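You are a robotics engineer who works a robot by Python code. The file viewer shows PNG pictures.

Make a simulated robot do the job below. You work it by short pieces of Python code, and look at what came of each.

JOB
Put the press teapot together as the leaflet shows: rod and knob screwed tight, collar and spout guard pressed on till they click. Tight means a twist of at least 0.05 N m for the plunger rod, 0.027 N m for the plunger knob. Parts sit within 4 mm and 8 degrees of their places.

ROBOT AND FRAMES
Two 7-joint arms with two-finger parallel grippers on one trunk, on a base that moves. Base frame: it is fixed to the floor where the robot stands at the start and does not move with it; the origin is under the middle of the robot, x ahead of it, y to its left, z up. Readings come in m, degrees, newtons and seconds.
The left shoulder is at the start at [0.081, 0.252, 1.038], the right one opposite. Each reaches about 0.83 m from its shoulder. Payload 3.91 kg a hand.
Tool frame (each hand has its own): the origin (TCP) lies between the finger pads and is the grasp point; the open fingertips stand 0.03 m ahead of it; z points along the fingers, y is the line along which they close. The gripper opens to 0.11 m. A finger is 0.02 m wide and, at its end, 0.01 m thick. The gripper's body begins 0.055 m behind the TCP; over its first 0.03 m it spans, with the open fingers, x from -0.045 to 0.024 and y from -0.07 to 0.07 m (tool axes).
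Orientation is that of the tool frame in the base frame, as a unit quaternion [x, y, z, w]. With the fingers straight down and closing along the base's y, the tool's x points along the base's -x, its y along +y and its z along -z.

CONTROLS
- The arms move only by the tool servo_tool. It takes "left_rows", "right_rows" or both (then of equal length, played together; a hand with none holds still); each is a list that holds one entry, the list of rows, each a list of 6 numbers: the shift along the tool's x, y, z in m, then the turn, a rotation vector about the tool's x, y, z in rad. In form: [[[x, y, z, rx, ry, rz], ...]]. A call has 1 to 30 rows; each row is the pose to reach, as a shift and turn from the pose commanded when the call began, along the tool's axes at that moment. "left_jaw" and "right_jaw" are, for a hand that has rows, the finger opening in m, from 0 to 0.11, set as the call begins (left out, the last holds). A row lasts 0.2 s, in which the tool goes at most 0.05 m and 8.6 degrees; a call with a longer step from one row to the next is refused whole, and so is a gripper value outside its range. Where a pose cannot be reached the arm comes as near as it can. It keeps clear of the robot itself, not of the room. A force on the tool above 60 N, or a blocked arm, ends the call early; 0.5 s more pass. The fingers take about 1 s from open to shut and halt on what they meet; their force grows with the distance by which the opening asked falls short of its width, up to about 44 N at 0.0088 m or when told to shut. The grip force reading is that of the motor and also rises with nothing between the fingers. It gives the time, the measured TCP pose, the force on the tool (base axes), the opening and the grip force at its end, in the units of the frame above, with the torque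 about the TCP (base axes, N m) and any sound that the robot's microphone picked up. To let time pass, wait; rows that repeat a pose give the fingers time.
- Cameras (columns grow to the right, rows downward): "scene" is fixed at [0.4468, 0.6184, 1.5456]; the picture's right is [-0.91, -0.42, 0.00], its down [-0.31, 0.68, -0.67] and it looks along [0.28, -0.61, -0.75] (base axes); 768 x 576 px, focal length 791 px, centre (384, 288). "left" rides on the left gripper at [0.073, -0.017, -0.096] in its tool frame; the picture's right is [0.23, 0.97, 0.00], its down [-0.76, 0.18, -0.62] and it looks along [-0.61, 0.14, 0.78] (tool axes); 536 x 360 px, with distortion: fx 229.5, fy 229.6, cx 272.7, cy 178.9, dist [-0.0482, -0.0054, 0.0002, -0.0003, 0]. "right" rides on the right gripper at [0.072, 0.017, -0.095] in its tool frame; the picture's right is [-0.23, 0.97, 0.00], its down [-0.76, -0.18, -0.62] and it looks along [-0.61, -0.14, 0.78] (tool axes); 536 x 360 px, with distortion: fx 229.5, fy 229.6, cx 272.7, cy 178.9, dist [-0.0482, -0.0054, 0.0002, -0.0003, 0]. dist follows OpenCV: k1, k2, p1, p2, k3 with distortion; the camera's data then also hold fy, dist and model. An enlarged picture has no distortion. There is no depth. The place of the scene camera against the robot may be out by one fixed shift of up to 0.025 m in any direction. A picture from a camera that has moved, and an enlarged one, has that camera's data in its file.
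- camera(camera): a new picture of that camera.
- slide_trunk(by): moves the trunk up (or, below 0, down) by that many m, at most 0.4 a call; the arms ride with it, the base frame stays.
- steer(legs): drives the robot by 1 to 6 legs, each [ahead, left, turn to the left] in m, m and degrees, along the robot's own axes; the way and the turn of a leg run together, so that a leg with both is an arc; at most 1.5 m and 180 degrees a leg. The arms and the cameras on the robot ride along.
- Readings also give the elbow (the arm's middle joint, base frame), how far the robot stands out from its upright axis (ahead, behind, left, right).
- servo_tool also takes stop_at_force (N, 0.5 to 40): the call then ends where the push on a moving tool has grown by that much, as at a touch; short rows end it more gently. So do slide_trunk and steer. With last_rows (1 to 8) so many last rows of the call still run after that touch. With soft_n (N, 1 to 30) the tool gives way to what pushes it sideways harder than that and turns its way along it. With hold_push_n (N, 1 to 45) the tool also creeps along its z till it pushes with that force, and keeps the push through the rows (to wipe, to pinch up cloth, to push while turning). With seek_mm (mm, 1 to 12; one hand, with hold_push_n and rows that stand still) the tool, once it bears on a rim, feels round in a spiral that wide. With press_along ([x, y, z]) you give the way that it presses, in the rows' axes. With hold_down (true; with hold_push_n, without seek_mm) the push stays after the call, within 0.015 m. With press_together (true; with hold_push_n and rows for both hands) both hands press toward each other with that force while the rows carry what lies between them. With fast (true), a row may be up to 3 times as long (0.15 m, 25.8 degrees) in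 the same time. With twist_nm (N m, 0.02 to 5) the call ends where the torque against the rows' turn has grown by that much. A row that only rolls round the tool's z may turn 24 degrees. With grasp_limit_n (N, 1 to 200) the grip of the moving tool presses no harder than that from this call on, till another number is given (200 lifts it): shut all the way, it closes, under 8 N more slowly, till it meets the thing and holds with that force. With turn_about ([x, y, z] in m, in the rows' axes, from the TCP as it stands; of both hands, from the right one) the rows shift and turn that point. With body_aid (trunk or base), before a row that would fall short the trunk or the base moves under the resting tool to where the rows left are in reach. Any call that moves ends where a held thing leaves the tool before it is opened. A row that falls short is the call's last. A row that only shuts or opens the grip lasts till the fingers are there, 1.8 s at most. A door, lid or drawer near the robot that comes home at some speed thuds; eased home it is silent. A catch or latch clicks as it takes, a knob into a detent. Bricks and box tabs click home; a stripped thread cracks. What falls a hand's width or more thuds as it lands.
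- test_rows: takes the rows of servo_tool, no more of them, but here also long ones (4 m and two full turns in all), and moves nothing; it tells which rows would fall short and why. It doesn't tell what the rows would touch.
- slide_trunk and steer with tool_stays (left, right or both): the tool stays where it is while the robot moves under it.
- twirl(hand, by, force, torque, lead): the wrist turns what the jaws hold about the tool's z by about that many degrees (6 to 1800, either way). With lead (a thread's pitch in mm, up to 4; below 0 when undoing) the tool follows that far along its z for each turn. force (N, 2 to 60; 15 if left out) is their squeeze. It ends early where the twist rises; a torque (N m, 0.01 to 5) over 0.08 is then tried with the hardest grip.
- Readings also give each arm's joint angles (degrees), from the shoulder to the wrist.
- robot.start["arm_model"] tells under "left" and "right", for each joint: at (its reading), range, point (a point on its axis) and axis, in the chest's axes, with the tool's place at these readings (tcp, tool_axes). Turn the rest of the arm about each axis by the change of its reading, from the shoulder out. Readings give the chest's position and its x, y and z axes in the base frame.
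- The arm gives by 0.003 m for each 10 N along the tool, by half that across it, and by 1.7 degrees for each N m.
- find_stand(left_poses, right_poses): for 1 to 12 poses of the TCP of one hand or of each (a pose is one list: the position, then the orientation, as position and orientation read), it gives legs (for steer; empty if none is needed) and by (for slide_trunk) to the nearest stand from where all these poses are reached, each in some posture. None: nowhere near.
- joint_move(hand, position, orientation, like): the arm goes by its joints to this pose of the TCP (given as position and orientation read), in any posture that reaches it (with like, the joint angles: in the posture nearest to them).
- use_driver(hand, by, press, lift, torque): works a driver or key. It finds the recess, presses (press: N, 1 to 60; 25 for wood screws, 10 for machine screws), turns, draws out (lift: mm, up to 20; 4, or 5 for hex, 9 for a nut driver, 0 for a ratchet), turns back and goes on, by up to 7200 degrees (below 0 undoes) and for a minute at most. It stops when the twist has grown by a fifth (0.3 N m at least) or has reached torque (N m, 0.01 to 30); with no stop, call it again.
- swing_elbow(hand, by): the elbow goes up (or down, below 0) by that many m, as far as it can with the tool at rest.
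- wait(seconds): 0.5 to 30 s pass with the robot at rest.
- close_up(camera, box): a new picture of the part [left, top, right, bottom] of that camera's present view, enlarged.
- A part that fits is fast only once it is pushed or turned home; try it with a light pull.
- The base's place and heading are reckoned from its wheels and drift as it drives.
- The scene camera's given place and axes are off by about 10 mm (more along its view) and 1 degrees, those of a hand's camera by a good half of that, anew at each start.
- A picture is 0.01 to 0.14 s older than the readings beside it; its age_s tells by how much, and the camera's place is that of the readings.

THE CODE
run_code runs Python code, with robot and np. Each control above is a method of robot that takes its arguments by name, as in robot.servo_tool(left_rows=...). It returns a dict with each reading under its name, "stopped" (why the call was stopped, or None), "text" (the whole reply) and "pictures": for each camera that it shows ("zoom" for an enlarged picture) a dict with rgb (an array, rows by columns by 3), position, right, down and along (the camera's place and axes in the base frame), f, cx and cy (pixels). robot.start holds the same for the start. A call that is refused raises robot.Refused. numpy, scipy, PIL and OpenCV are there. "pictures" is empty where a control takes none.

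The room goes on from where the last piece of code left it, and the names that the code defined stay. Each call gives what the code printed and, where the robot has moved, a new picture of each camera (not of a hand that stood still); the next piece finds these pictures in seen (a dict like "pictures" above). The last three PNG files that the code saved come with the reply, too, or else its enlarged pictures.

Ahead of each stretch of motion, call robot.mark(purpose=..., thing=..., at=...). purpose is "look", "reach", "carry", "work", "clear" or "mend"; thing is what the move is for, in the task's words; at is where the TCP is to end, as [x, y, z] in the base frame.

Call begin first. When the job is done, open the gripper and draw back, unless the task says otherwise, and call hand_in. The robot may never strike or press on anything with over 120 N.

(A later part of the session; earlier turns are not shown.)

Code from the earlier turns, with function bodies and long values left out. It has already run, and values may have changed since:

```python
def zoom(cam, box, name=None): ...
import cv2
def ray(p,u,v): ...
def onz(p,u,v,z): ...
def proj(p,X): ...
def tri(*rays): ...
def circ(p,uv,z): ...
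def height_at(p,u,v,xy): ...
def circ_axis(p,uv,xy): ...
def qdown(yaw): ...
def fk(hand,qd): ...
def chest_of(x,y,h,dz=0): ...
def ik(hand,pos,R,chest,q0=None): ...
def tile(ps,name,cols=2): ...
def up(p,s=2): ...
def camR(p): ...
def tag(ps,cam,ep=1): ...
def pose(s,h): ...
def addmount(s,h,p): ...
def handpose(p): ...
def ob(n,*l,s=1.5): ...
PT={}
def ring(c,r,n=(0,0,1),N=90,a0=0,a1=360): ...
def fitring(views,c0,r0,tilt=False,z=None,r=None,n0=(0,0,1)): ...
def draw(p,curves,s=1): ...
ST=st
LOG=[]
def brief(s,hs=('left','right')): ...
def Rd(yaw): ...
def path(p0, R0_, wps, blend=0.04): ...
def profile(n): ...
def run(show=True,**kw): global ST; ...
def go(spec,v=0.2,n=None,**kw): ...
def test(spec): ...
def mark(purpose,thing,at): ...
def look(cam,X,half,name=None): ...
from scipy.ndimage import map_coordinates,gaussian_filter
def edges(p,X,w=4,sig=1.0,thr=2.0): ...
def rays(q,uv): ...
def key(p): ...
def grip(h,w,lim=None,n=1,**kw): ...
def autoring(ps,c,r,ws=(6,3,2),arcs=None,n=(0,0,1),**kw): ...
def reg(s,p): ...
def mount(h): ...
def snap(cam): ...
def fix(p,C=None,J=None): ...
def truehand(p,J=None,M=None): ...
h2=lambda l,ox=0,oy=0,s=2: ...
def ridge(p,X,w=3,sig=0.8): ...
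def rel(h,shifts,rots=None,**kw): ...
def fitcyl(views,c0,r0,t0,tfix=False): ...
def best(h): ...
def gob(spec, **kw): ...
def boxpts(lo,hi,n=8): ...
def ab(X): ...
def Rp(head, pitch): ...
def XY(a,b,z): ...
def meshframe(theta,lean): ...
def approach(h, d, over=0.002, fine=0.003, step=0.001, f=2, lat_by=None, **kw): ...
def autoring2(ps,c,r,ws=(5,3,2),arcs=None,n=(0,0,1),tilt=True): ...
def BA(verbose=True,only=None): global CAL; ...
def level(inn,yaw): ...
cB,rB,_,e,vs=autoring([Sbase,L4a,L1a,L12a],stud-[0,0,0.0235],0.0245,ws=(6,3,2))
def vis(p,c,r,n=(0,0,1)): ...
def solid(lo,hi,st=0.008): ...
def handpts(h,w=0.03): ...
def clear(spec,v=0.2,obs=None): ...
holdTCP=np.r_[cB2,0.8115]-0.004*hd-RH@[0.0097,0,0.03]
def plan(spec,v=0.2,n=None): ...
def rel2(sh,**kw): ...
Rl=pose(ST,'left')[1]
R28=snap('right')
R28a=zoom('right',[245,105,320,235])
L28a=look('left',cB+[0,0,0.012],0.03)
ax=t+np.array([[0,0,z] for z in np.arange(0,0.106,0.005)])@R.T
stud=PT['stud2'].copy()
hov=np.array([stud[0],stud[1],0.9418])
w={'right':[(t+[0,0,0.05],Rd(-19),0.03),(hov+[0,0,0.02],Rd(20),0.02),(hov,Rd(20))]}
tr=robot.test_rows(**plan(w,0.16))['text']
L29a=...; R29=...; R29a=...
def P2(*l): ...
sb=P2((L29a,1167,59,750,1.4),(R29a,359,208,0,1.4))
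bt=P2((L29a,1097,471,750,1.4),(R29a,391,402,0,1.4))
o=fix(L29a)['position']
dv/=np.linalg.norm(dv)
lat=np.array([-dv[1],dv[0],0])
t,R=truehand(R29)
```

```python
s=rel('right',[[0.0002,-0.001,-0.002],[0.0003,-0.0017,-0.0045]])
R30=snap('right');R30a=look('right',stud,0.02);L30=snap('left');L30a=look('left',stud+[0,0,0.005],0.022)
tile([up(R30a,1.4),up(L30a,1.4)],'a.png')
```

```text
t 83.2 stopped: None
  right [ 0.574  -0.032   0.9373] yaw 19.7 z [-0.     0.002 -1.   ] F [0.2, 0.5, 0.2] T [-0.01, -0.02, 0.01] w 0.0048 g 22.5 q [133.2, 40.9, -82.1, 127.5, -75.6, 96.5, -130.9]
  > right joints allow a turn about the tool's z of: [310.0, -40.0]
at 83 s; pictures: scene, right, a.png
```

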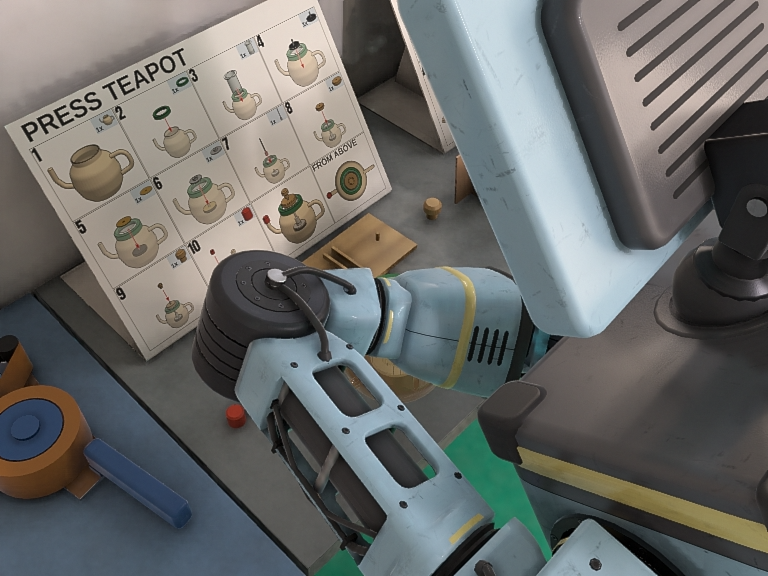

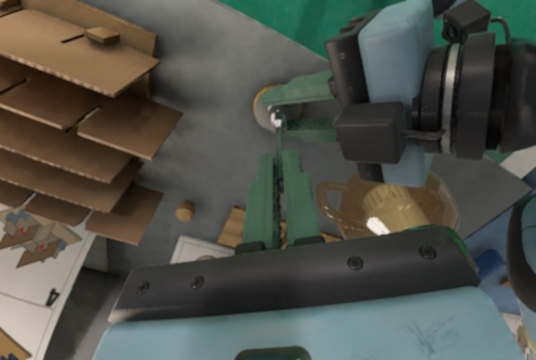

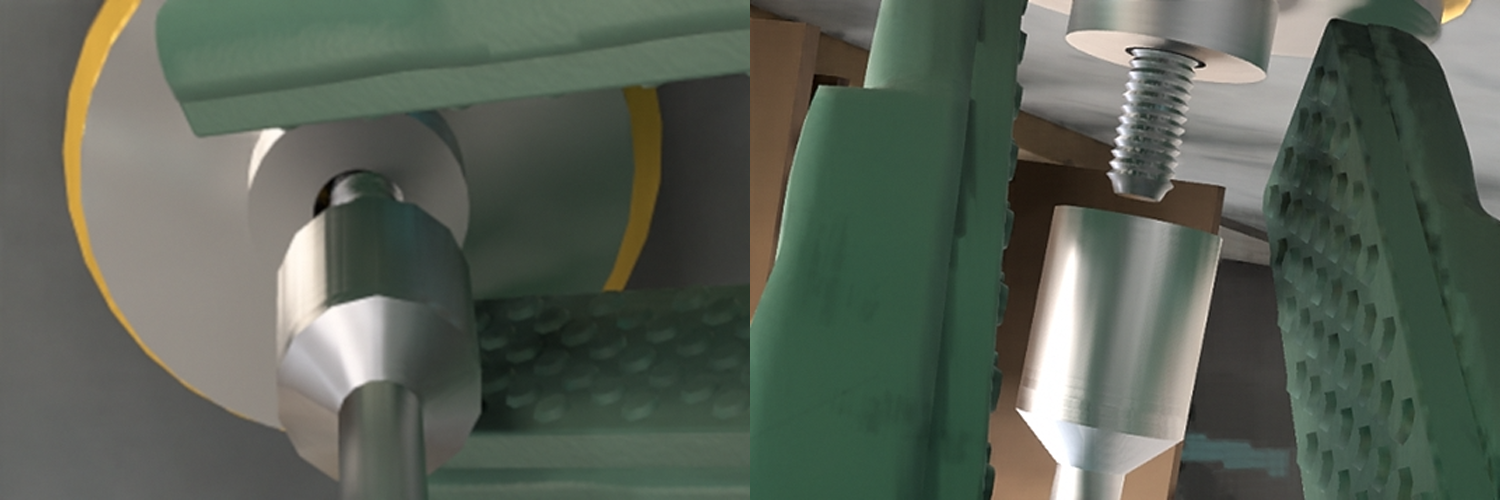

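```python
sb=P2((L30a,1167,59,750,1.4),(R30a,363,209,0,1.4));bt=P2((L30a,1100.5,424,750,1.4),(R30a,379,390,0,1.4));d=sb[0]-bt[0];print(d)
def side(p,u,v,ox=0,sc=1):
    oo,d=ray(fix(p),*h2([(u,v)],ox,0,sc)[0]);X=oo+d*((stud-oo)@dv)/(d@dv);return round((X-stud)@lat*1000,2),round(X[2],4)
print(side(L30a,1139,221.5,750,1.4))
d=np.clip(d,-0.0005,0.0005)*0.7
mark('carry','plunger rod',[stud[0],stud[1],0.930])
s=rel('right',[[d[0],d[1],-z] for z in np.arange(0.0015,0.0166,0.0015)],stop_at_force=3);brief(s,['left'])
L31a=look('left',stud+[0,0,0.005],0.022);R31a=look('right',stud,0.02)
tile([up(R31a,1.4),up(L31a,1.4)],'a.png')
```

```text
[-0.0002 -0.0005 -0.0328]
(np.float64(1.18), np.float64(0.8329))
t 85.3 stopped: stopped in row 8 (right hand): the force on the tool changed by as much as was asked; the commanded pose now lies on the row's line, as far along as the tool got
  right [ 0.5739 -0.0307  0.9264] yaw 19.7 z [ 0.001  0.004 -1.   ] F [-0.6, 1.8, -1.5] T [0.0, -0.05, 0.01] w 0.0048 g 23.0 q [131.9, 41.2, -82.7, 128.1, -77.2, 95.9, -130.9]
  > right joints allow a turn about the tool's z of: [310.0, -40.0]
  > stopped in row 8 (right hand): the force on the tool changed by as much as was asked; the commanded pose now lies on the row's line, as far along as the tool got
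t 85.3 stopped: stopped in row 8 (right hand): the force on the tool changed by as much as was asked; the commanded pose now lies on the row's line, as far along as the tool got
  left [ 0.5643 -0.0138  0.8385] yaw -59.9 z [ 0.392 -0.684 -0.615] F [-0.7, 1.7, 12.7] T [-0.14, -0.12, -0.01] w 0.0253 g 0.2 q [130.3, -2.0, -109.9, 126.0, -151.0, 75.6, -75.2]
  > right joints allow a turn about the tool's z of: [310.0, -40.0]
  > stopped in row 8 (right hand): the force on the tool changed by as much as was asked; the commanded pose now lies on the row's line, as far along as the tool got
at 85 s; pictures: scene, right, a.png
```

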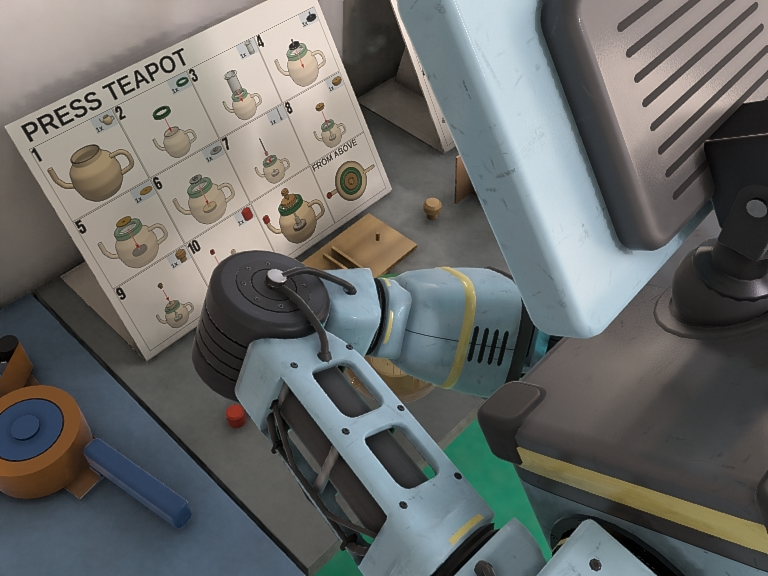

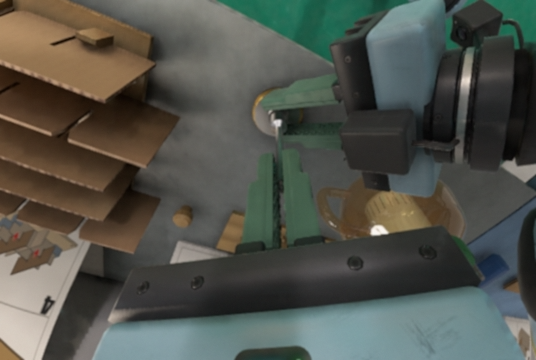

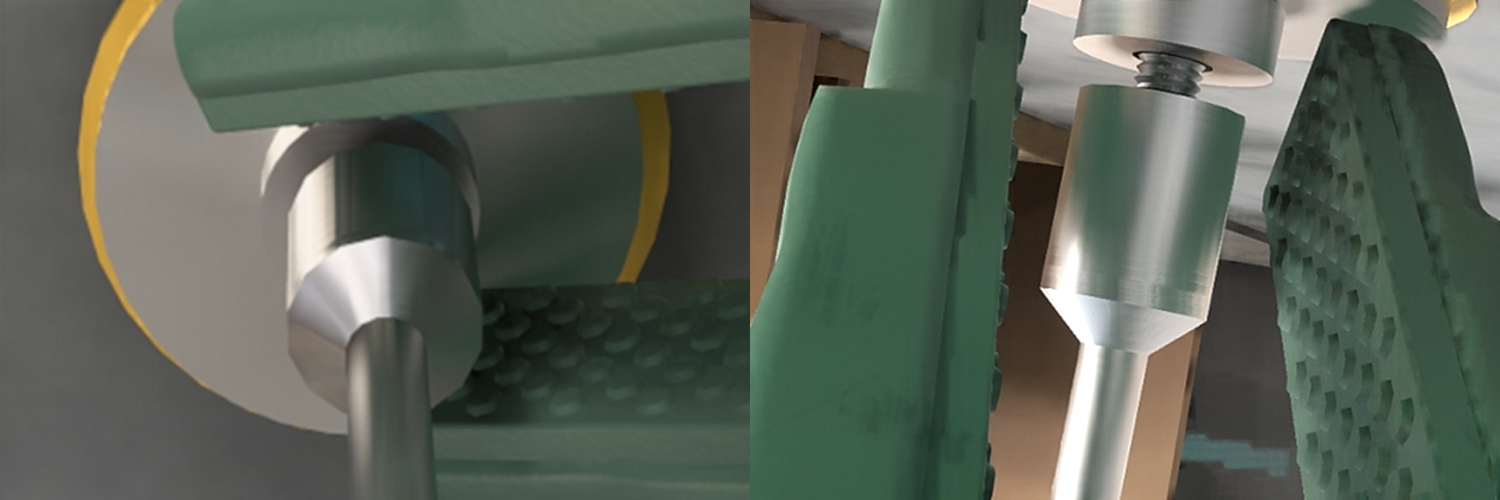

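```python
print(side(L31a,1123.5,304,750,1.4),side(L31a,1173,62,750,1.4))
mark('work','plunger rod',[stud[0],stud[1],0.9226])
s=robot.twirl(hand='right',by=720,force=20,torque=0.08,lead=1.0);ST=s;LOG.append(s);brief(s)
L32a=look('left',stud+[0,0,0.005],0.022);R32a=look('right',stud,0.02)
tile([up(R32a,1.4),up(L32a,1.4)],'a.png')
```

```text
(np.float64(1.09), np.float64(0.8404)) (np.float64(1.2), np.float64(0.8188))
t 111.6 stopped: None
  left [ 0.5648 -0.0141  0.8386] yaw -60.1 z [ 0.392 -0.685 -0.615] F [-0.4, -0.2, 14.8] T [-0.21, -0.13, 0.04] w 0.0253 g 0.0 q [130.3, -2.0, -109.9, 126.0, -151.0, 75.5, -75.3]
  right [ 0.576  -0.0325  0.9235] yaw -161.0 z [-0.006 -0.003 -1.   ] F [-0.5, 0.3, -0.4] T [0.01, -0.01, 0.0] w 0.0117 g 0.0 q [113.9, 36.5, -63.4, 127.7, -83.2, 111.3, 52.4]
  > fingers rolled: 720.0
  > strokes: 5
at 112 s; pictures: scene, right, a.png
```

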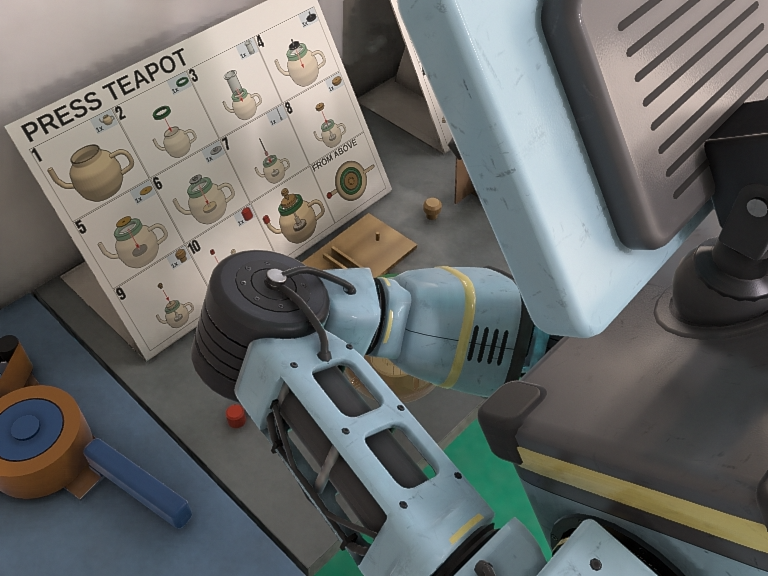

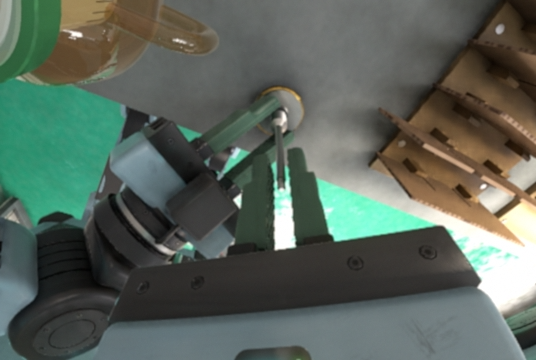

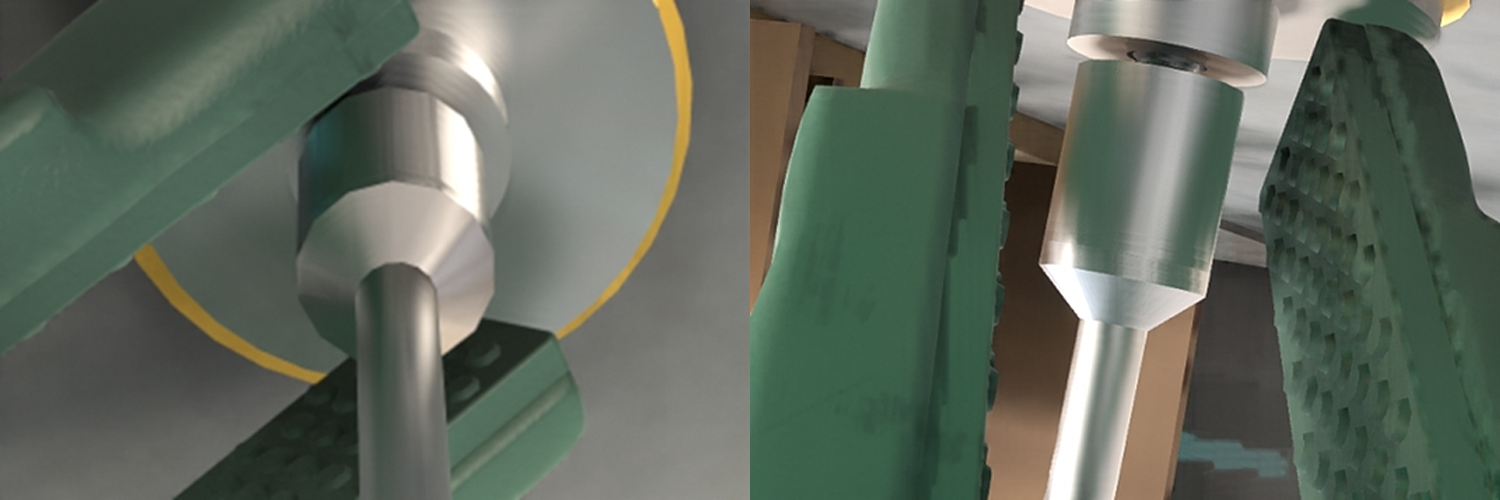

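```python
print(side(L32a,1122.5,279.5,750,1.4))
s=robot.twirl(hand='right',by=900,force=20,torque=0.08,lead=1.0);ST=s;LOG.append(s);brief(s)
L33a=look('left',stud+[0,0,0.005],0.022);R33a=look('right',stud,0.02)
tile([up(R33a,1.4),up(L33a,1.4)],'a.png')
```

```text
(np.float64(0.81), np.float64(0.8381))
t 162.6 stopped: the twist at the wrist rose to the torque asked for
  left [ 0.5648 -0.0141  0.8386] yaw -60.1 z [ 0.392 -0.685 -0.615] F [-0.2, 0.4, 14.9] T [-0.21, -0.12, -0.01] w 0.0253 g 0.1 q [130.3, -2.0, -109.9, 126.0, -151.0, 75.5, -75.3]
  right [ 0.5757 -0.0326  0.9239] yaw -127.7 z [ 0.001 -0.002 -1.   ] F [-0.2, 0.2, -1.1] T [0.0, 0.02, 0.03] w 0.0114 g 0.2 q [108.9, 34.6, -58.2, 128.0, -85.5, 115.7, 19.6]
  > fingers rolled: 805.0
  > strokes: 10
  > stopped: the twist at the wrist rose to the torque asked for
at 163 s; pictures: scene, right, a.png
```

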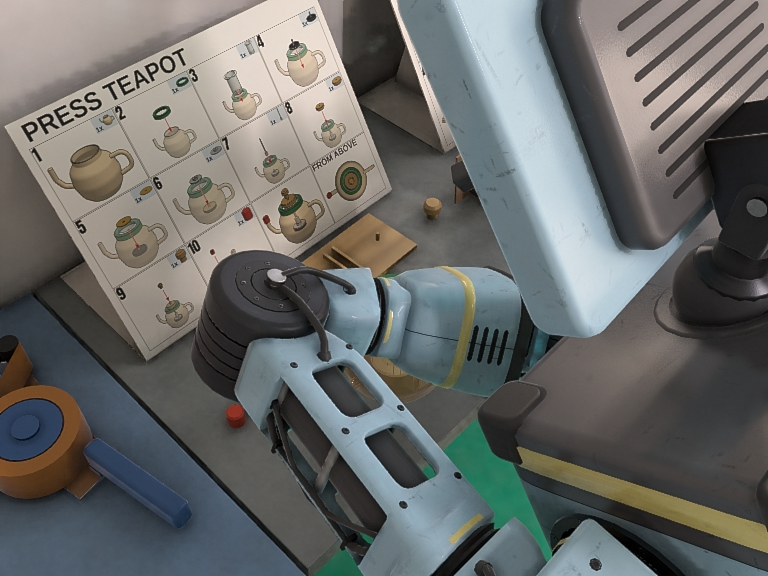

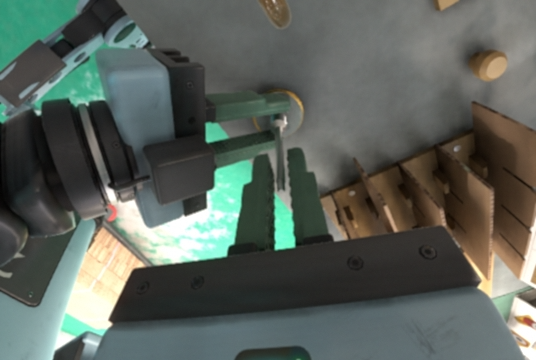

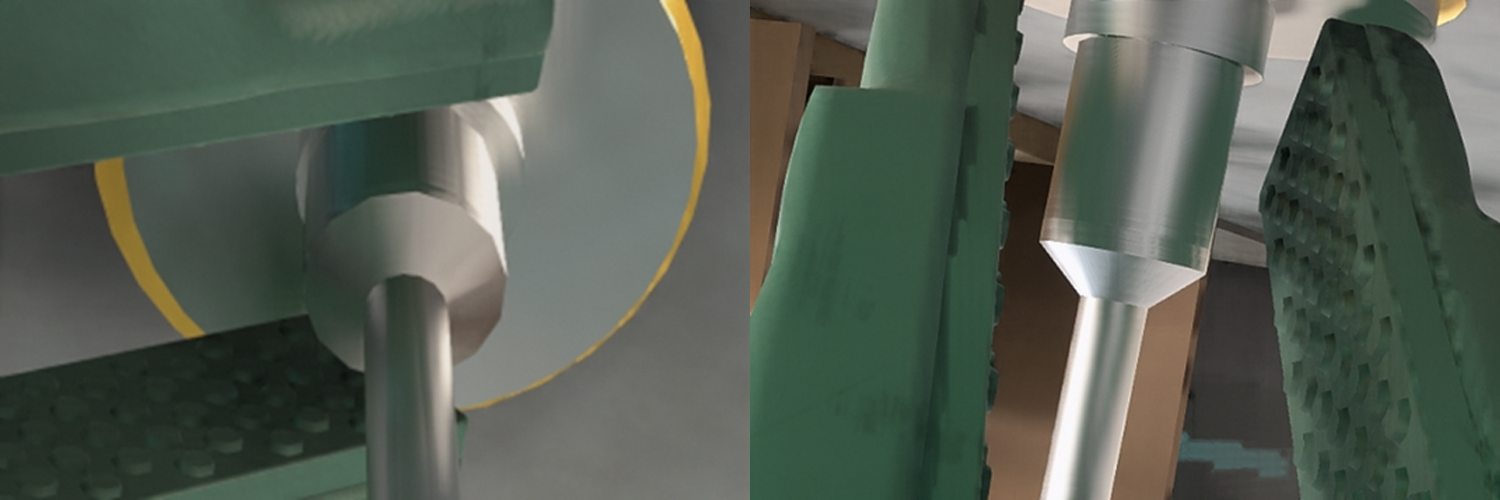

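```python
def wait(sec,hs=('left','right')):
    global ST
    ST=robot.wait(seconds=sec);LOG.append(ST);brief(ST,hs);return ST
mark('work','plunger rod',pose(ST,'right')[0])
s=grip('right',0.0,lim=20,n=3)
R34a=look('right',stud,0.02)
s=run(right_rows=[[[0,0,0,0,0,float(np.radians(a))] for a in (1,2,3,4,4,4,4,4)]],twist_nm=0.09);brief(s,['left'])
R35a=look('right',stud,0.02)
tile([up(R34a,1.4),up(R35a,1.4)],'a.png')
```

```text
t 164.0 stopped: None
  right [ 0.5754 -0.0326  0.9241] yaw -127.7 z [-0.002 -0.001 -1.   ] F [0.4, 2.3, 0.1] T [0.03, 0.02, 0.06] w 0.0046 g 22.8 q [108.9, 34.6, -58.2, 128.1, -85.4, 115.7, 19.5]
  > right joints allow a turn about the tool's z of: [150.0, -190.0]
t 165.7 stopped: None
  right [ 0.5753 -0.0327  0.9241] yaw -131.3 z [ 0.002  0.001 -1.   ] F [-0.6, 1.7, -0.2] T [0.03, -0.01, 0.02] w 0.0045 g 23.0 q [115.1, 37.4, -65.1, 128.1, -83.2, 109.5, 22.5]
  > right joints allow a turn about the tool's z of: [150.0, -190.0]
t 165.7 stopped: None
  left [ 0.5648 -0.0141  0.8386] yaw -60.1 z [ 0.392 -0.685 -0.615] F [-1.3, 0.0, 15.2] T [-0.2, -0.15, 0.01] w 0.0253 g 0.1 q [130.3, -2.0, -109.9, 126.0, -151.0, 75.5, -75.3]
  > right joints allow a turn about the tool's z of: [150.0, -190.0]
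at 166 s; pictures: scene, right, a.png
```

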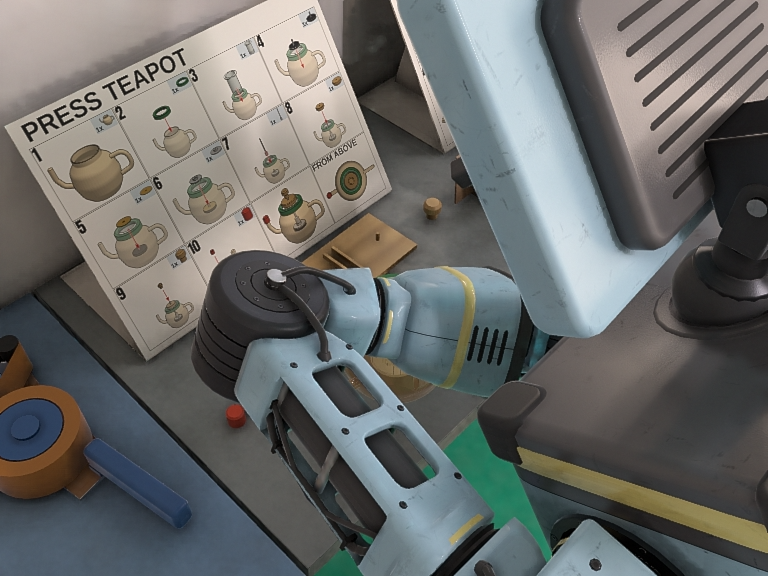

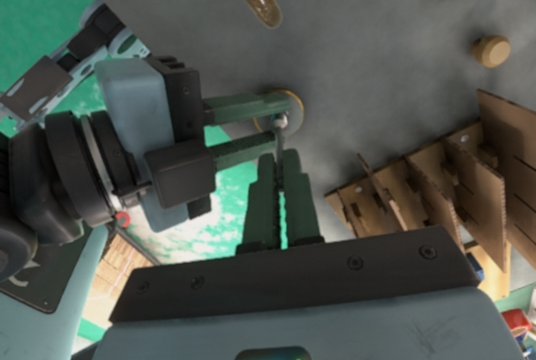

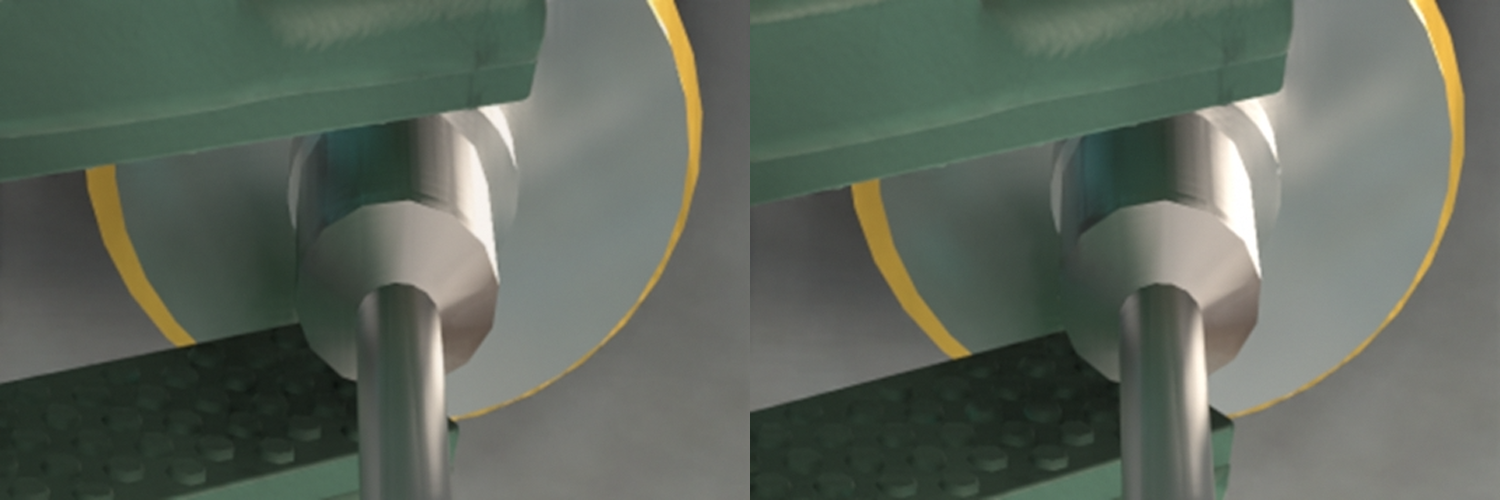

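```python
def sample(n,sec=0.5):
    global ST
    T=[]
    for i in range(n):
        ST=robot.wait(seconds=sec);T.append(ST['right_ft_torque']+ST['left_ft_torque']+ST['right_force'])
    return np.array(T)
T=sample(8);print(T);print(T.mean(0),T.std(0));print(ST['text'])
```

```text
[[ 0.03  0.02  0.03 -0.21 -0.14  0.01 -0.1   1.8  -0.2 ]
 [ 0.05 -0.01  0.04 -0.21 -0.17 -0.01  1.1   2.2   0.4 ]
 [ 0.03  0.04  0.   -0.21 -0.13 -0.02  0.    1.8   0.  ]
 [ 0.01 -0.02  0.02 -0.22 -0.15  0.    1.1   1.7   0.5 ]
 [ 0.03  0.    0.05 -0.23 -0.21  0.04  0.3   2.1   0.1 ]
 [ 0.04  0.02  0.04 -0.18 -0.17  0.   -1.    1.8  -0.2 ]
 [ 0.06  0.    0.   -0.18 -0.17  0.    0.7   2.    0.1 ]
 [ 0.06 -0.01  0.02 -0.19 -0.16 -0.03 -0.1   1.5  -1.3 ]]
[ 0.0387  0.005   0.025  -0.2037 -0.1625 -0.0012  0.25    1.8625 -0.075 ] [0.0162 0.0187 0.0173 0.0173 0.0228 0.0196 0.6633 0.2118 0.519 ]
time: 169.8
left_position: [0.5648, -0.0141, 0.8386]
left_orientation: [0.449, 0.778, -0.221, 0.379]
left_force: [0.0, 0.0, 14.4]
left_mean force: [-0.22, -0.29, 14.47]
left_still pressing with: 14
left_ft_torque: [-0.19, -0.16, -0.03]
left_gripper_width: 0.0253
left_gripper_force: 0.1
left_joint angles: [130.3, -2.0, -109.9, 126.0, -151.1, 75.5, -75.3]
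left_elbow: [0.7144, 0.2976, 1.0644]
right_position: [0.5754, -0.0327, 0.9241]
right_orientation: [0.911, 0.412, 0.001, 0.0]
right_force: [-0.1, 1.5, -1.3]
right_mean force: [-0.01, 1.76, -0.04]
right_ft_torque: [0.06, -0.01, 0.02]
right_gripper_width: 0.0045
right_gripper_force: 22.1
right_joint angles: [115.1, 37.4, -65.1, 128.1, -83.2, 109.5, 22.5]
right_elbow: [0.4541, -0.2935, 1.0063]
trunk travel left (down, up): [-0.297, 0.217]
robot x, y, heading: [0.2588, 0.2305, -19.3]
stands out: [0.483, 0.316, 0.313, 0.506]
chest position: [0.3166, 0.2098, 1.0476]
chest axes: [[0.7853, -0.2741, -0.5551], [0.3293, 0.9442, -0.0004], [0.5242, -0.1825, 0.8318]]
at 170 s; pictures: scene
```

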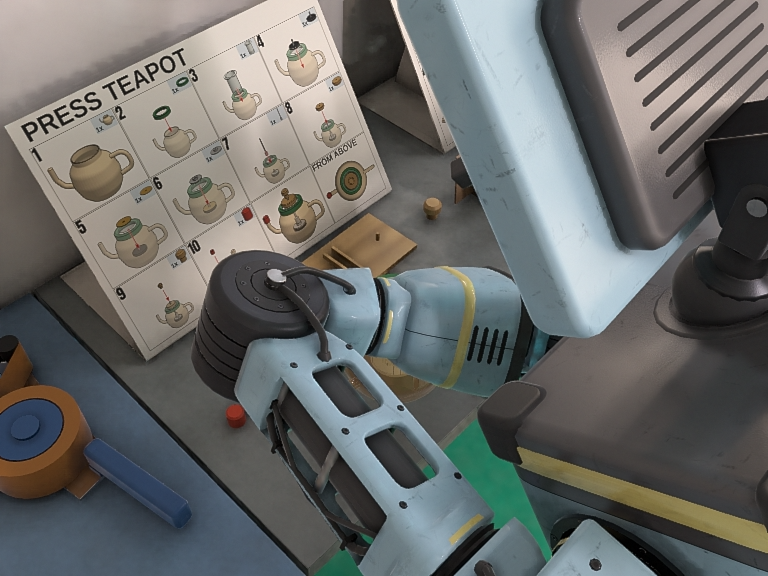

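```python
def phase(p,c,r,arcs,Ns,w=4,step=0.5):
    out=[]
    for it,ww in enumerate((w*2,w,w)):
        E=np.concatenate([edges(p,ring(c,r,N=int((b-a)/step),a0=a,a1=b),ww) for a,b in arcs])
        c,r,_,e=fitring([(p,E)],c,r,z=c[2],r=r)
    o,D=rays(fix(p),E);X=o+D*((c[2]-o[2])/D[:,2])[:,None]-c;th=np.arctan2(X[:,1],X[:,0]);rr=np.linalg.norm(X,axis=1)-r
    from scipy.ndimage import median_filter
    rr=np.clip(rr-median_filter(rr,min(61,len(rr)//2*2-1)),-0.0003,0.0003)
    A=[(abs(np.mean(rr*np.exp(1j*N*th)))*2e6,N,np.degrees(np.angle(np.mean(rr*np.exp(1j*N*th))))/N) for N in Ns]
    return c,[(round(a),N,round(ph,1)) for a,N,ph in sorted(A)[::-1][:2]]
c0=np.array([0.5752,-0.0318,0])
for p in (R33a,R34a,R35a):
    print(phase(p,c0+[0,0,0.8087],0.025,[(-115,-15)],range(16,49)),phase(p,c0+[0,0,0.8117],0.0229,[(-110,-15),(130,160)],range(16,49)),phase(p,c0+[0,0,0.836],0.0072,[(-90,130)],range(8,21),step=1))
tile([draw(p,[ring(c0+[0,0,0.8087],0.025,N=36),ring(c0+[0,0,0.836],0.0072,N=12),ring(c0+[0,0,0.8087],0.025,N=36)[:1]+np.random.randn(20,3)*0.0002],1.4) for p in (R34a,R35a)],'a.png')
```

```text
(array([ 0.5755, -0.0325,  0.8087]), [(45, 32, np.float64(1.2)), (43, 33, np.float64(-1.2))]) (array([ 0.5737, -0.0328,  0.8117]), [(101, 31, np.float64(-0.1)), (91, 28, np.float64(-2.9))]) (array([ 0.5757, -0.0321,  0.836 ]), [(45, 14, np.float64(9.4)), (44, 13, np.float64(6.0))])
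(array([ 0.5756, -0.0325,  0.8087]), [(41, 32, np.float64(1.3)), (41, 33, np.float64(-1.0))]) (array([ 0.5737, -0.0328,  0.8117]), [(87, 31, np.float64(-0.2)), (82, 27, np.float64(4.5))]) (array([ 0.5757, -0.0321,  0.836 ]), [(42, 10, np.float64(0.9)), (41, 8, np.float64(12.9))])
Traceback (most recent call last):
  File "code82", line 14, in <module>
    print(phase(p,c0+[0,0,0.8087],0.025,[(-115,-15)],range(16,49)),phase(p,c0+[0,0,0.8117],0.0229,[(-110,-15),(130,160)],range(16,49)),phase(p,c0+[0,0,0.836],0.0072,[(-90,130)],range(8,21),step=1))
                                                                   ~~~~~^^^^^^^^^^^^^^^^^^^^^^^^^^^^^^^^^^^^^^^^^^^^^^^^^^^^^^^^^^^^^^
  File "code82", line 5, in phase
    E=np.concatenate([edges(p,ring(c,r,N=int((b-a)/step),a0=a,a1=b),ww) for a,b in arcs])
ValueError: all the input arrays must have same number of dimensions, but the array at index 0 has 1 dimension(s) and the array at index 1 has 2 dimension(s)
at 170 s; pictures: none, as the robot has not moved
```

```python
def ortho(p,c,half,px=700):
    g=np.linspace(-half,half,px);X,Y=np.meshgrid(g,-g);P=np.c_[X.ravel()+c[0],Y.ravel()+c[1],np.full(px*px,c[2])]
    uv=proj(fix(p),P).reshape(px,px,2).astype(np.float32);return cv2.remap(p['rgb'],uv[...,0],uv[...,1],cv2.INTER_CUBIC)
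c0=np.array([0.5756,-0.0323,0])
for p in (R33a,R34a,R35a):
    print(phase(p,c0+[0,0,0.8087],0.025,[(-115,-15)],[32]),phase(p,c0+[0,0,0.836],0.0072,[(-90,100)],[12],step=1),phase(p,c0+[0,0,0.836],0.0072,[(-90,100)],[14],step=1),phase(p,c0+[0,0,0.836],0.0072,[(-90,100)],[16],step=1))
tile([ortho(p,c0+[0,0,0.836],0.01) for p in (R34a,R35a)],'a.png')
tile([ortho(p,c0+[0,0,0.8087],0.028) for p in (R34a,R35a)],'b.png')
L35=look('left',[0.575,-0.032,0.812],0.028);tile([up(L35,2)],'c.png',1)
```

```text
(array([ 0.5755, -0.0325,  0.8087]), [(47, 32, np.float64(1.2))]) (array([ 0.5757, -0.0321,  0.836 ]), [(49, 12, np.float64(0.0))]) (array([ 0.5757, -0.0321,  0.836 ]), [(40, 14, np.float64(8.7))]) (array([ 0.5757, -0.0321,  0.836 ]), [(42, 16, np.float64(-6.3))])
(array([ 0.5756, -0.0325,  0.8087]), [(41, 32, np.float64(1.3))]) (array([ 0.5758, -0.0321,  0.836 ]), [(35, 12, np.float64(1.5))]) (array([ 0.5758, -0.0321,  0.836 ]), [(28, 14, np.float64(7.5))]) (array([ 0.5758, -0.0321,  0.836 ]), [(38, 16, np.float64(-8.2))])
(array([ 0.5752, -0.0334,  0.8087]), [(39, 32, np.float64(1.5))]) (array([ 0.5753, -0.033 ,  0.836 ]), [(21, 12, np.float64(-4.1))]) (array([ 0.5753, -0.033 ,  0.836 ]), [(53, 14, np.float64(9.0))]) (array([ 0.5753, -0.033 ,  0.836 ]), [(21, 16, np.float64(-8.3))])
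at 170 s; pictures: a.png, b.png, c.png
```

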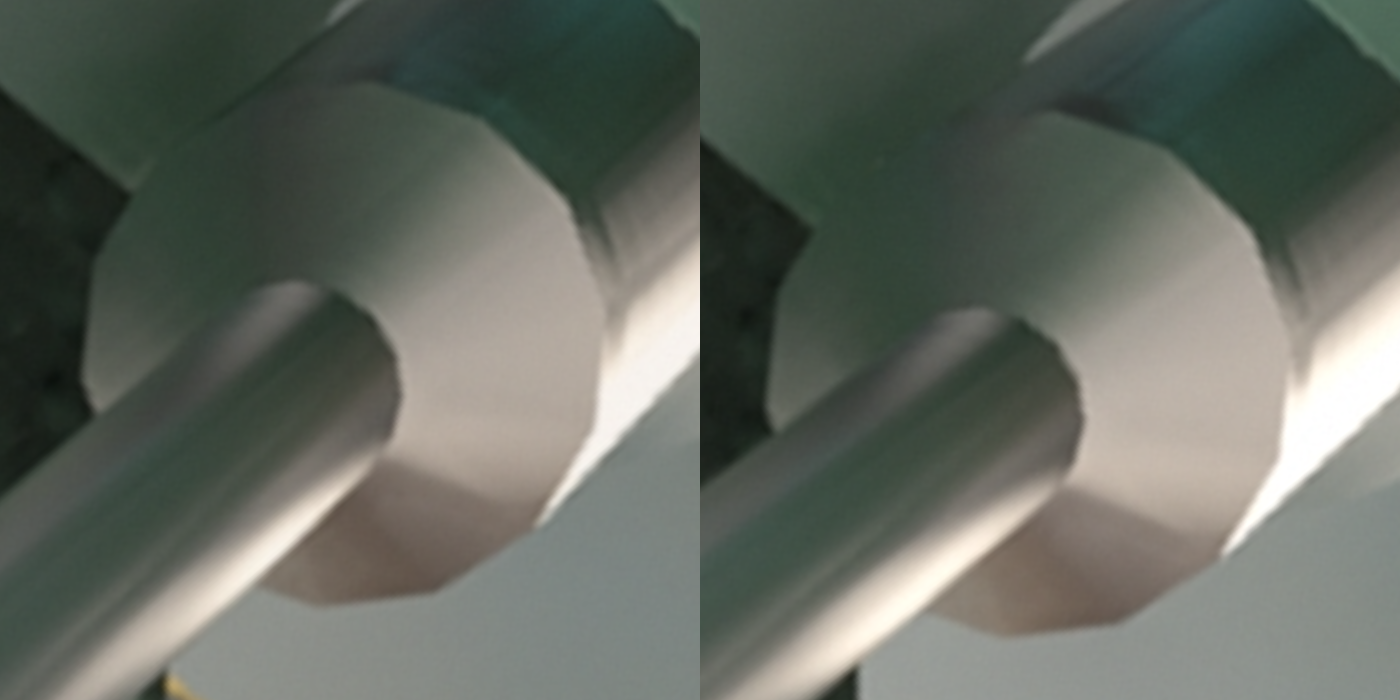

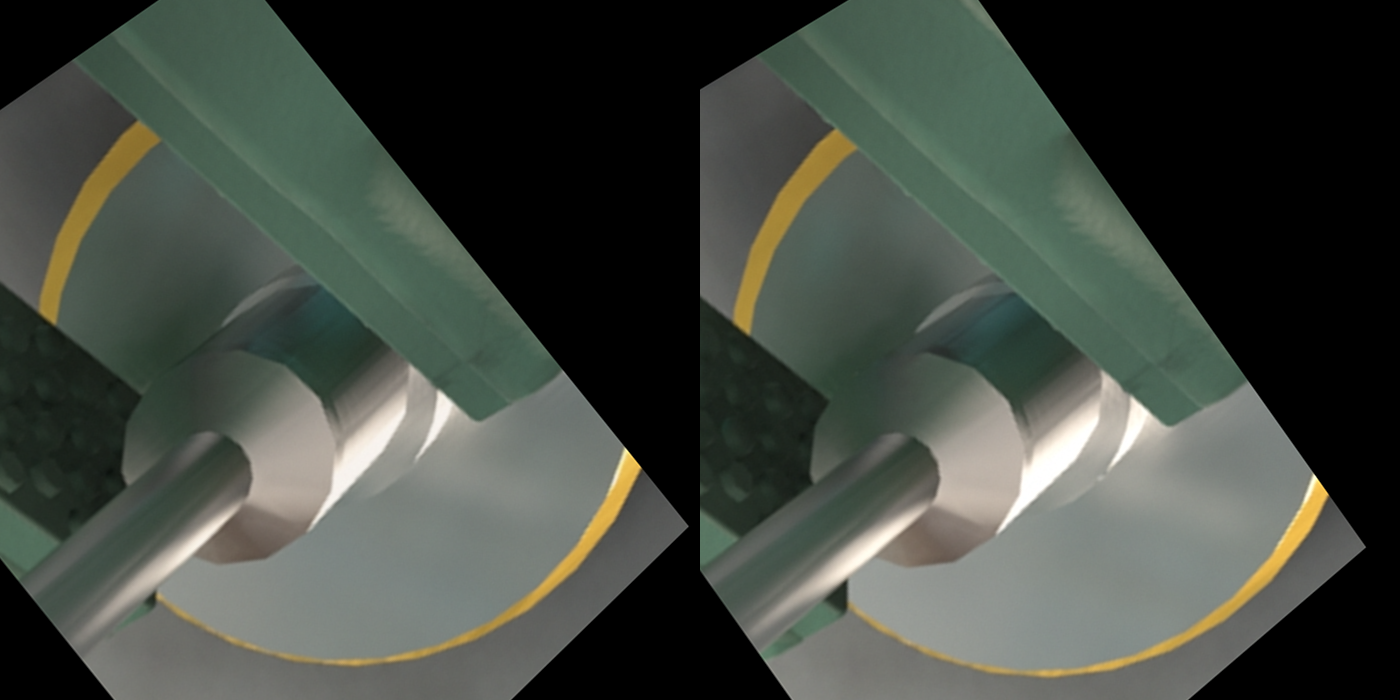

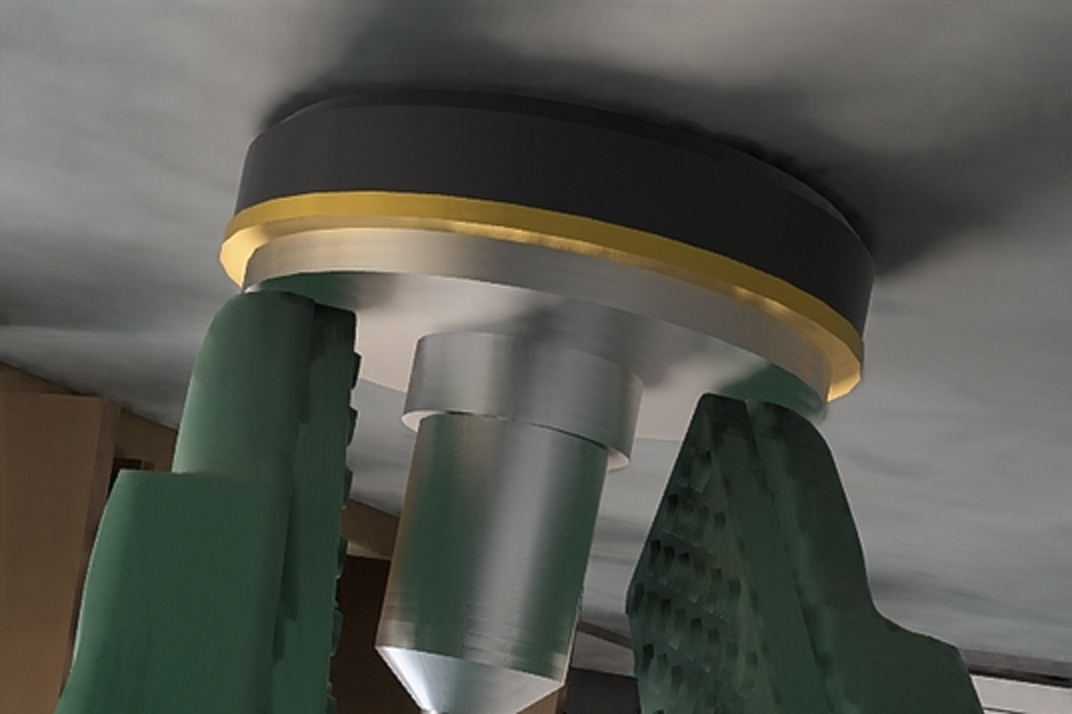

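```python
s=run(right_rows=[[[0,0,0,0,0,float(np.radians(a))] for a in (2,4,6)]])
T=sample(6);print(T[:,2],T.mean(0))
R36a=look('right',stud,0.02)
print(phase(R36a,c0+[0,0,0.8087],0.025,[(-115,-25)],[32]))
tile([ortho(p,c0+[0,0,0.836],0.01) for p in (R35a,R36a)],'a.png')
```

```text
t 170.7 stopped: None
  right [ 0.5752 -0.0328  0.9241] yaw -137.4 z [ 0.002  0.001 -1.   ] F [0.6, 1.3, 0.1] T [0.06, -0.04, 0.06] w 0.0047 g 23.3 q [120.1, 39.1, -70.7, 128.1, -81.6, 105.0, 28.0]
  > right joints allow a turn about the tool's z of: [140.0, -200.0]
[0.02 0.01 0.   0.04 0.02 0.  ] [ 0.045   0.0183  0.015  -0.2033 -0.1583 -0.0117 -0.3     1.9833 -0.0833]
(array([ 0.5759, -0.0328,  0.8087]), [(35, 32, np.float64(1.0))])
at 174 s; pictures: scene, right, a.png
```

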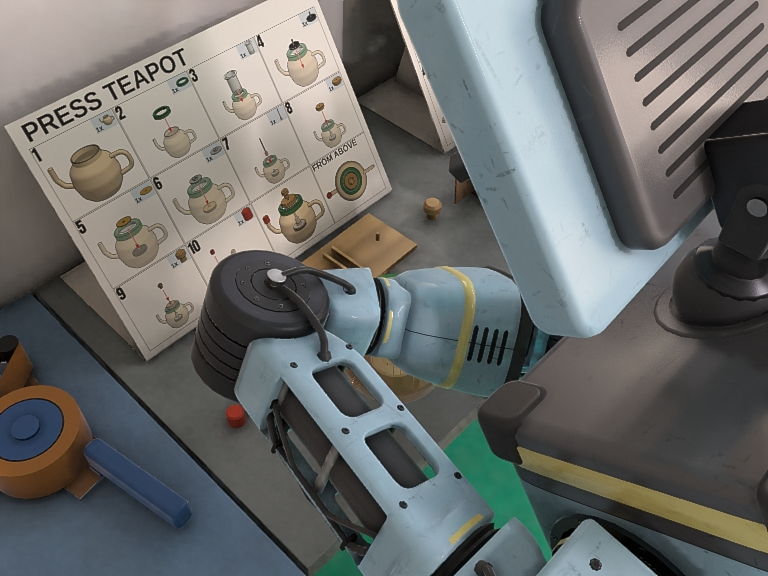

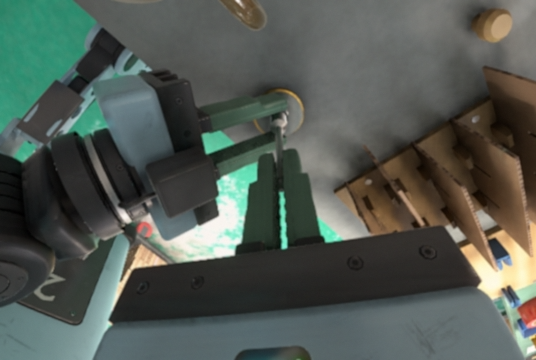

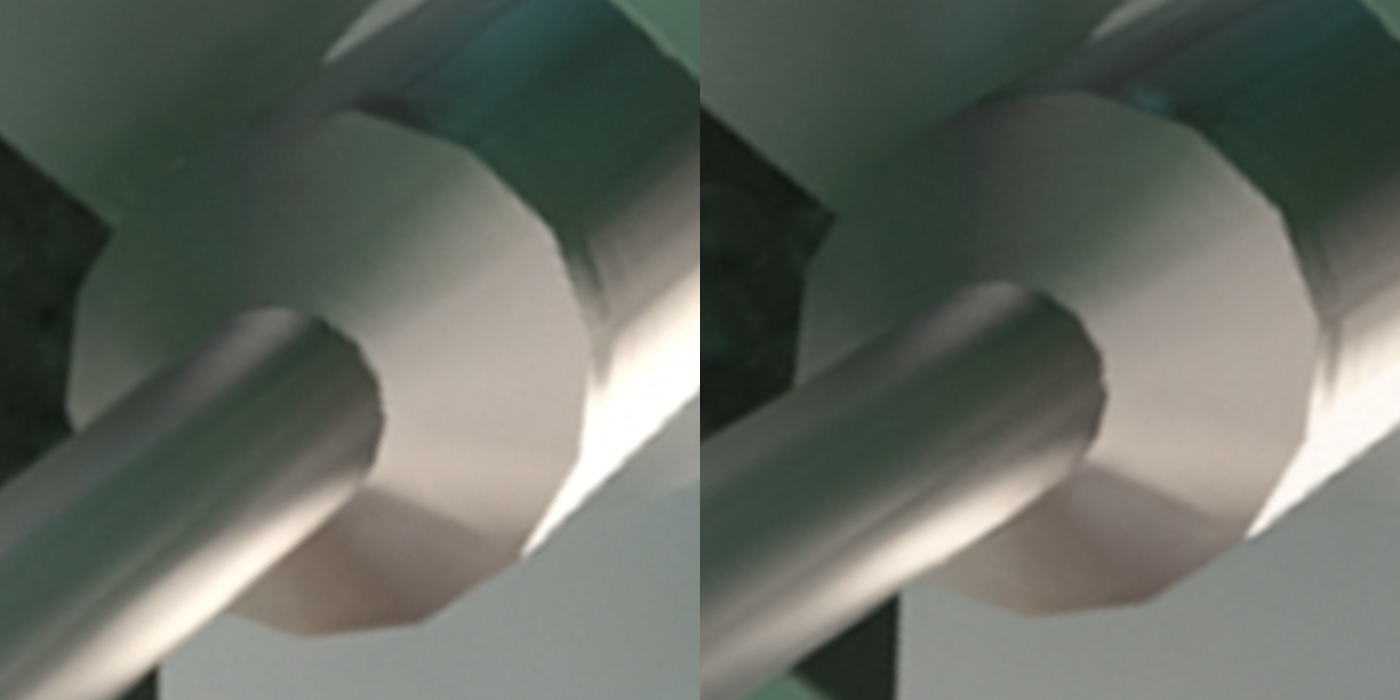

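```python
s=run(right_rows=[[[0,0,0,0,0,float(np.radians(a))] for a in (8,16,24,32)]],twist_nm=0.09)
R37a=look('right',stud,0.02)
print(phase(R37a,c0+[0,0,0.8087],0.025,[(-115,-45)],[32]))
tile([ortho(p,c0+[0,0,0.836],0.01) for p in (R36a,R37a)],'a.png')
```

```text
t 174.9 stopped: None
  right [ 0.5755 -0.0325  0.9241] yaw -169.4 z [ 0.    -0.002 -1.   ] F [0.6, -1.2, 0.0] T [-0.01, 0.01, 0.08] w 0.0044 g 23.0 q [127.3, 40.4, -78.7, 128.1, -79.5, 99.1, 59.0]
  > right joints allow a turn about the tool's z of: [110.0, -230.0]
(array([ 0.5747, -0.0329,  0.8087]), [(48, 32, np.float64(0.9))])
at 175 s; pictures: scene, right, a.png
```

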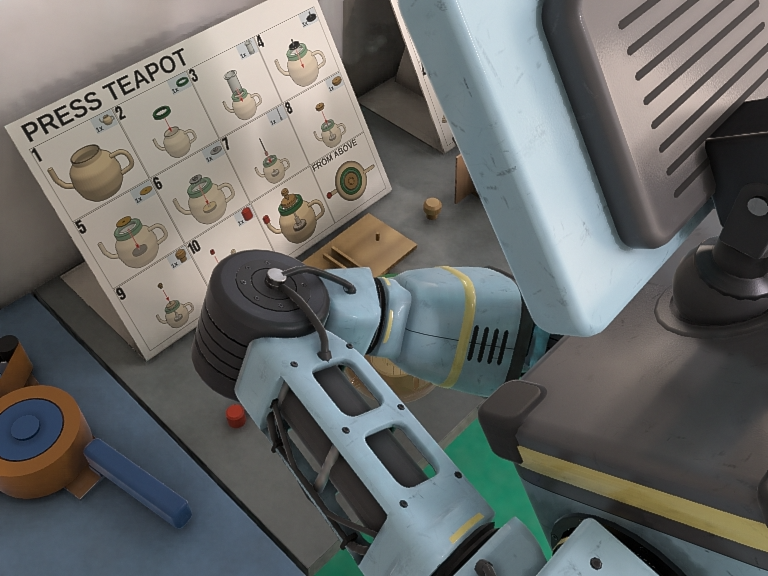

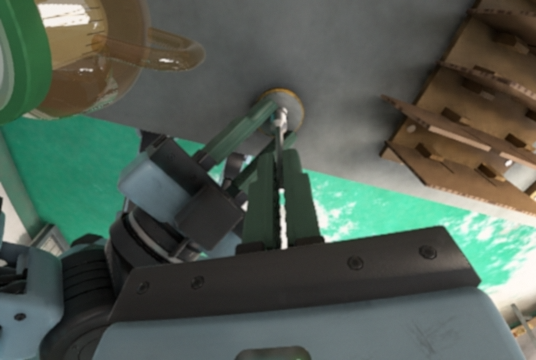

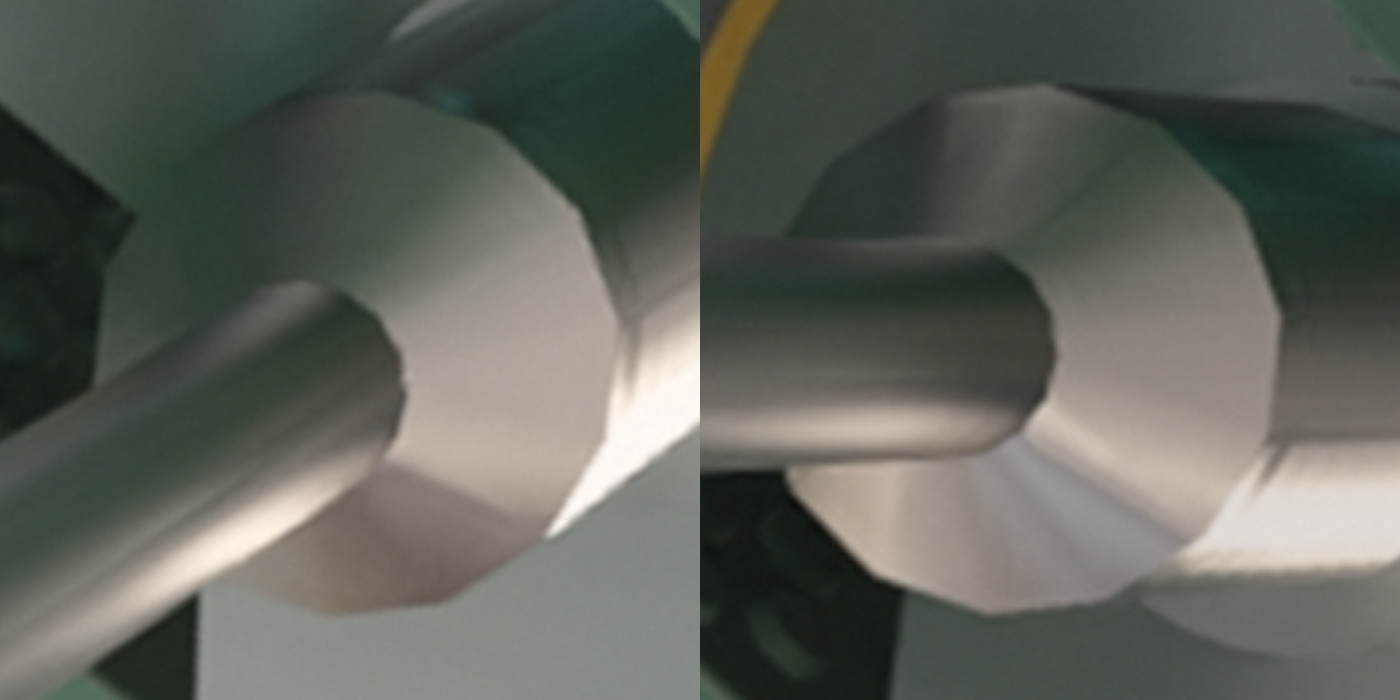

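```python
T=sample(5);print(T[:,2],T.mean(0))
L37=look('left',[0.575,-0.032,0.812],0.028);tile([up(L35,2)[300:714,300:750],up(L37,2)[300:714,300:750]],'a.png')
print(np.abs(gaussian_filter(L35['rgb'].astype(float)-L37['rgb'],(1,1,0))).mean())
```

```text
[-0.02  0.04  0.05  0.02  0.02] [-0.006 -0.012  0.022 -0.192 -0.152 -0.01   1.4   -1.44   0.12 ]
6.405033128748966
at 177 s; pictures: scene, a.png
```

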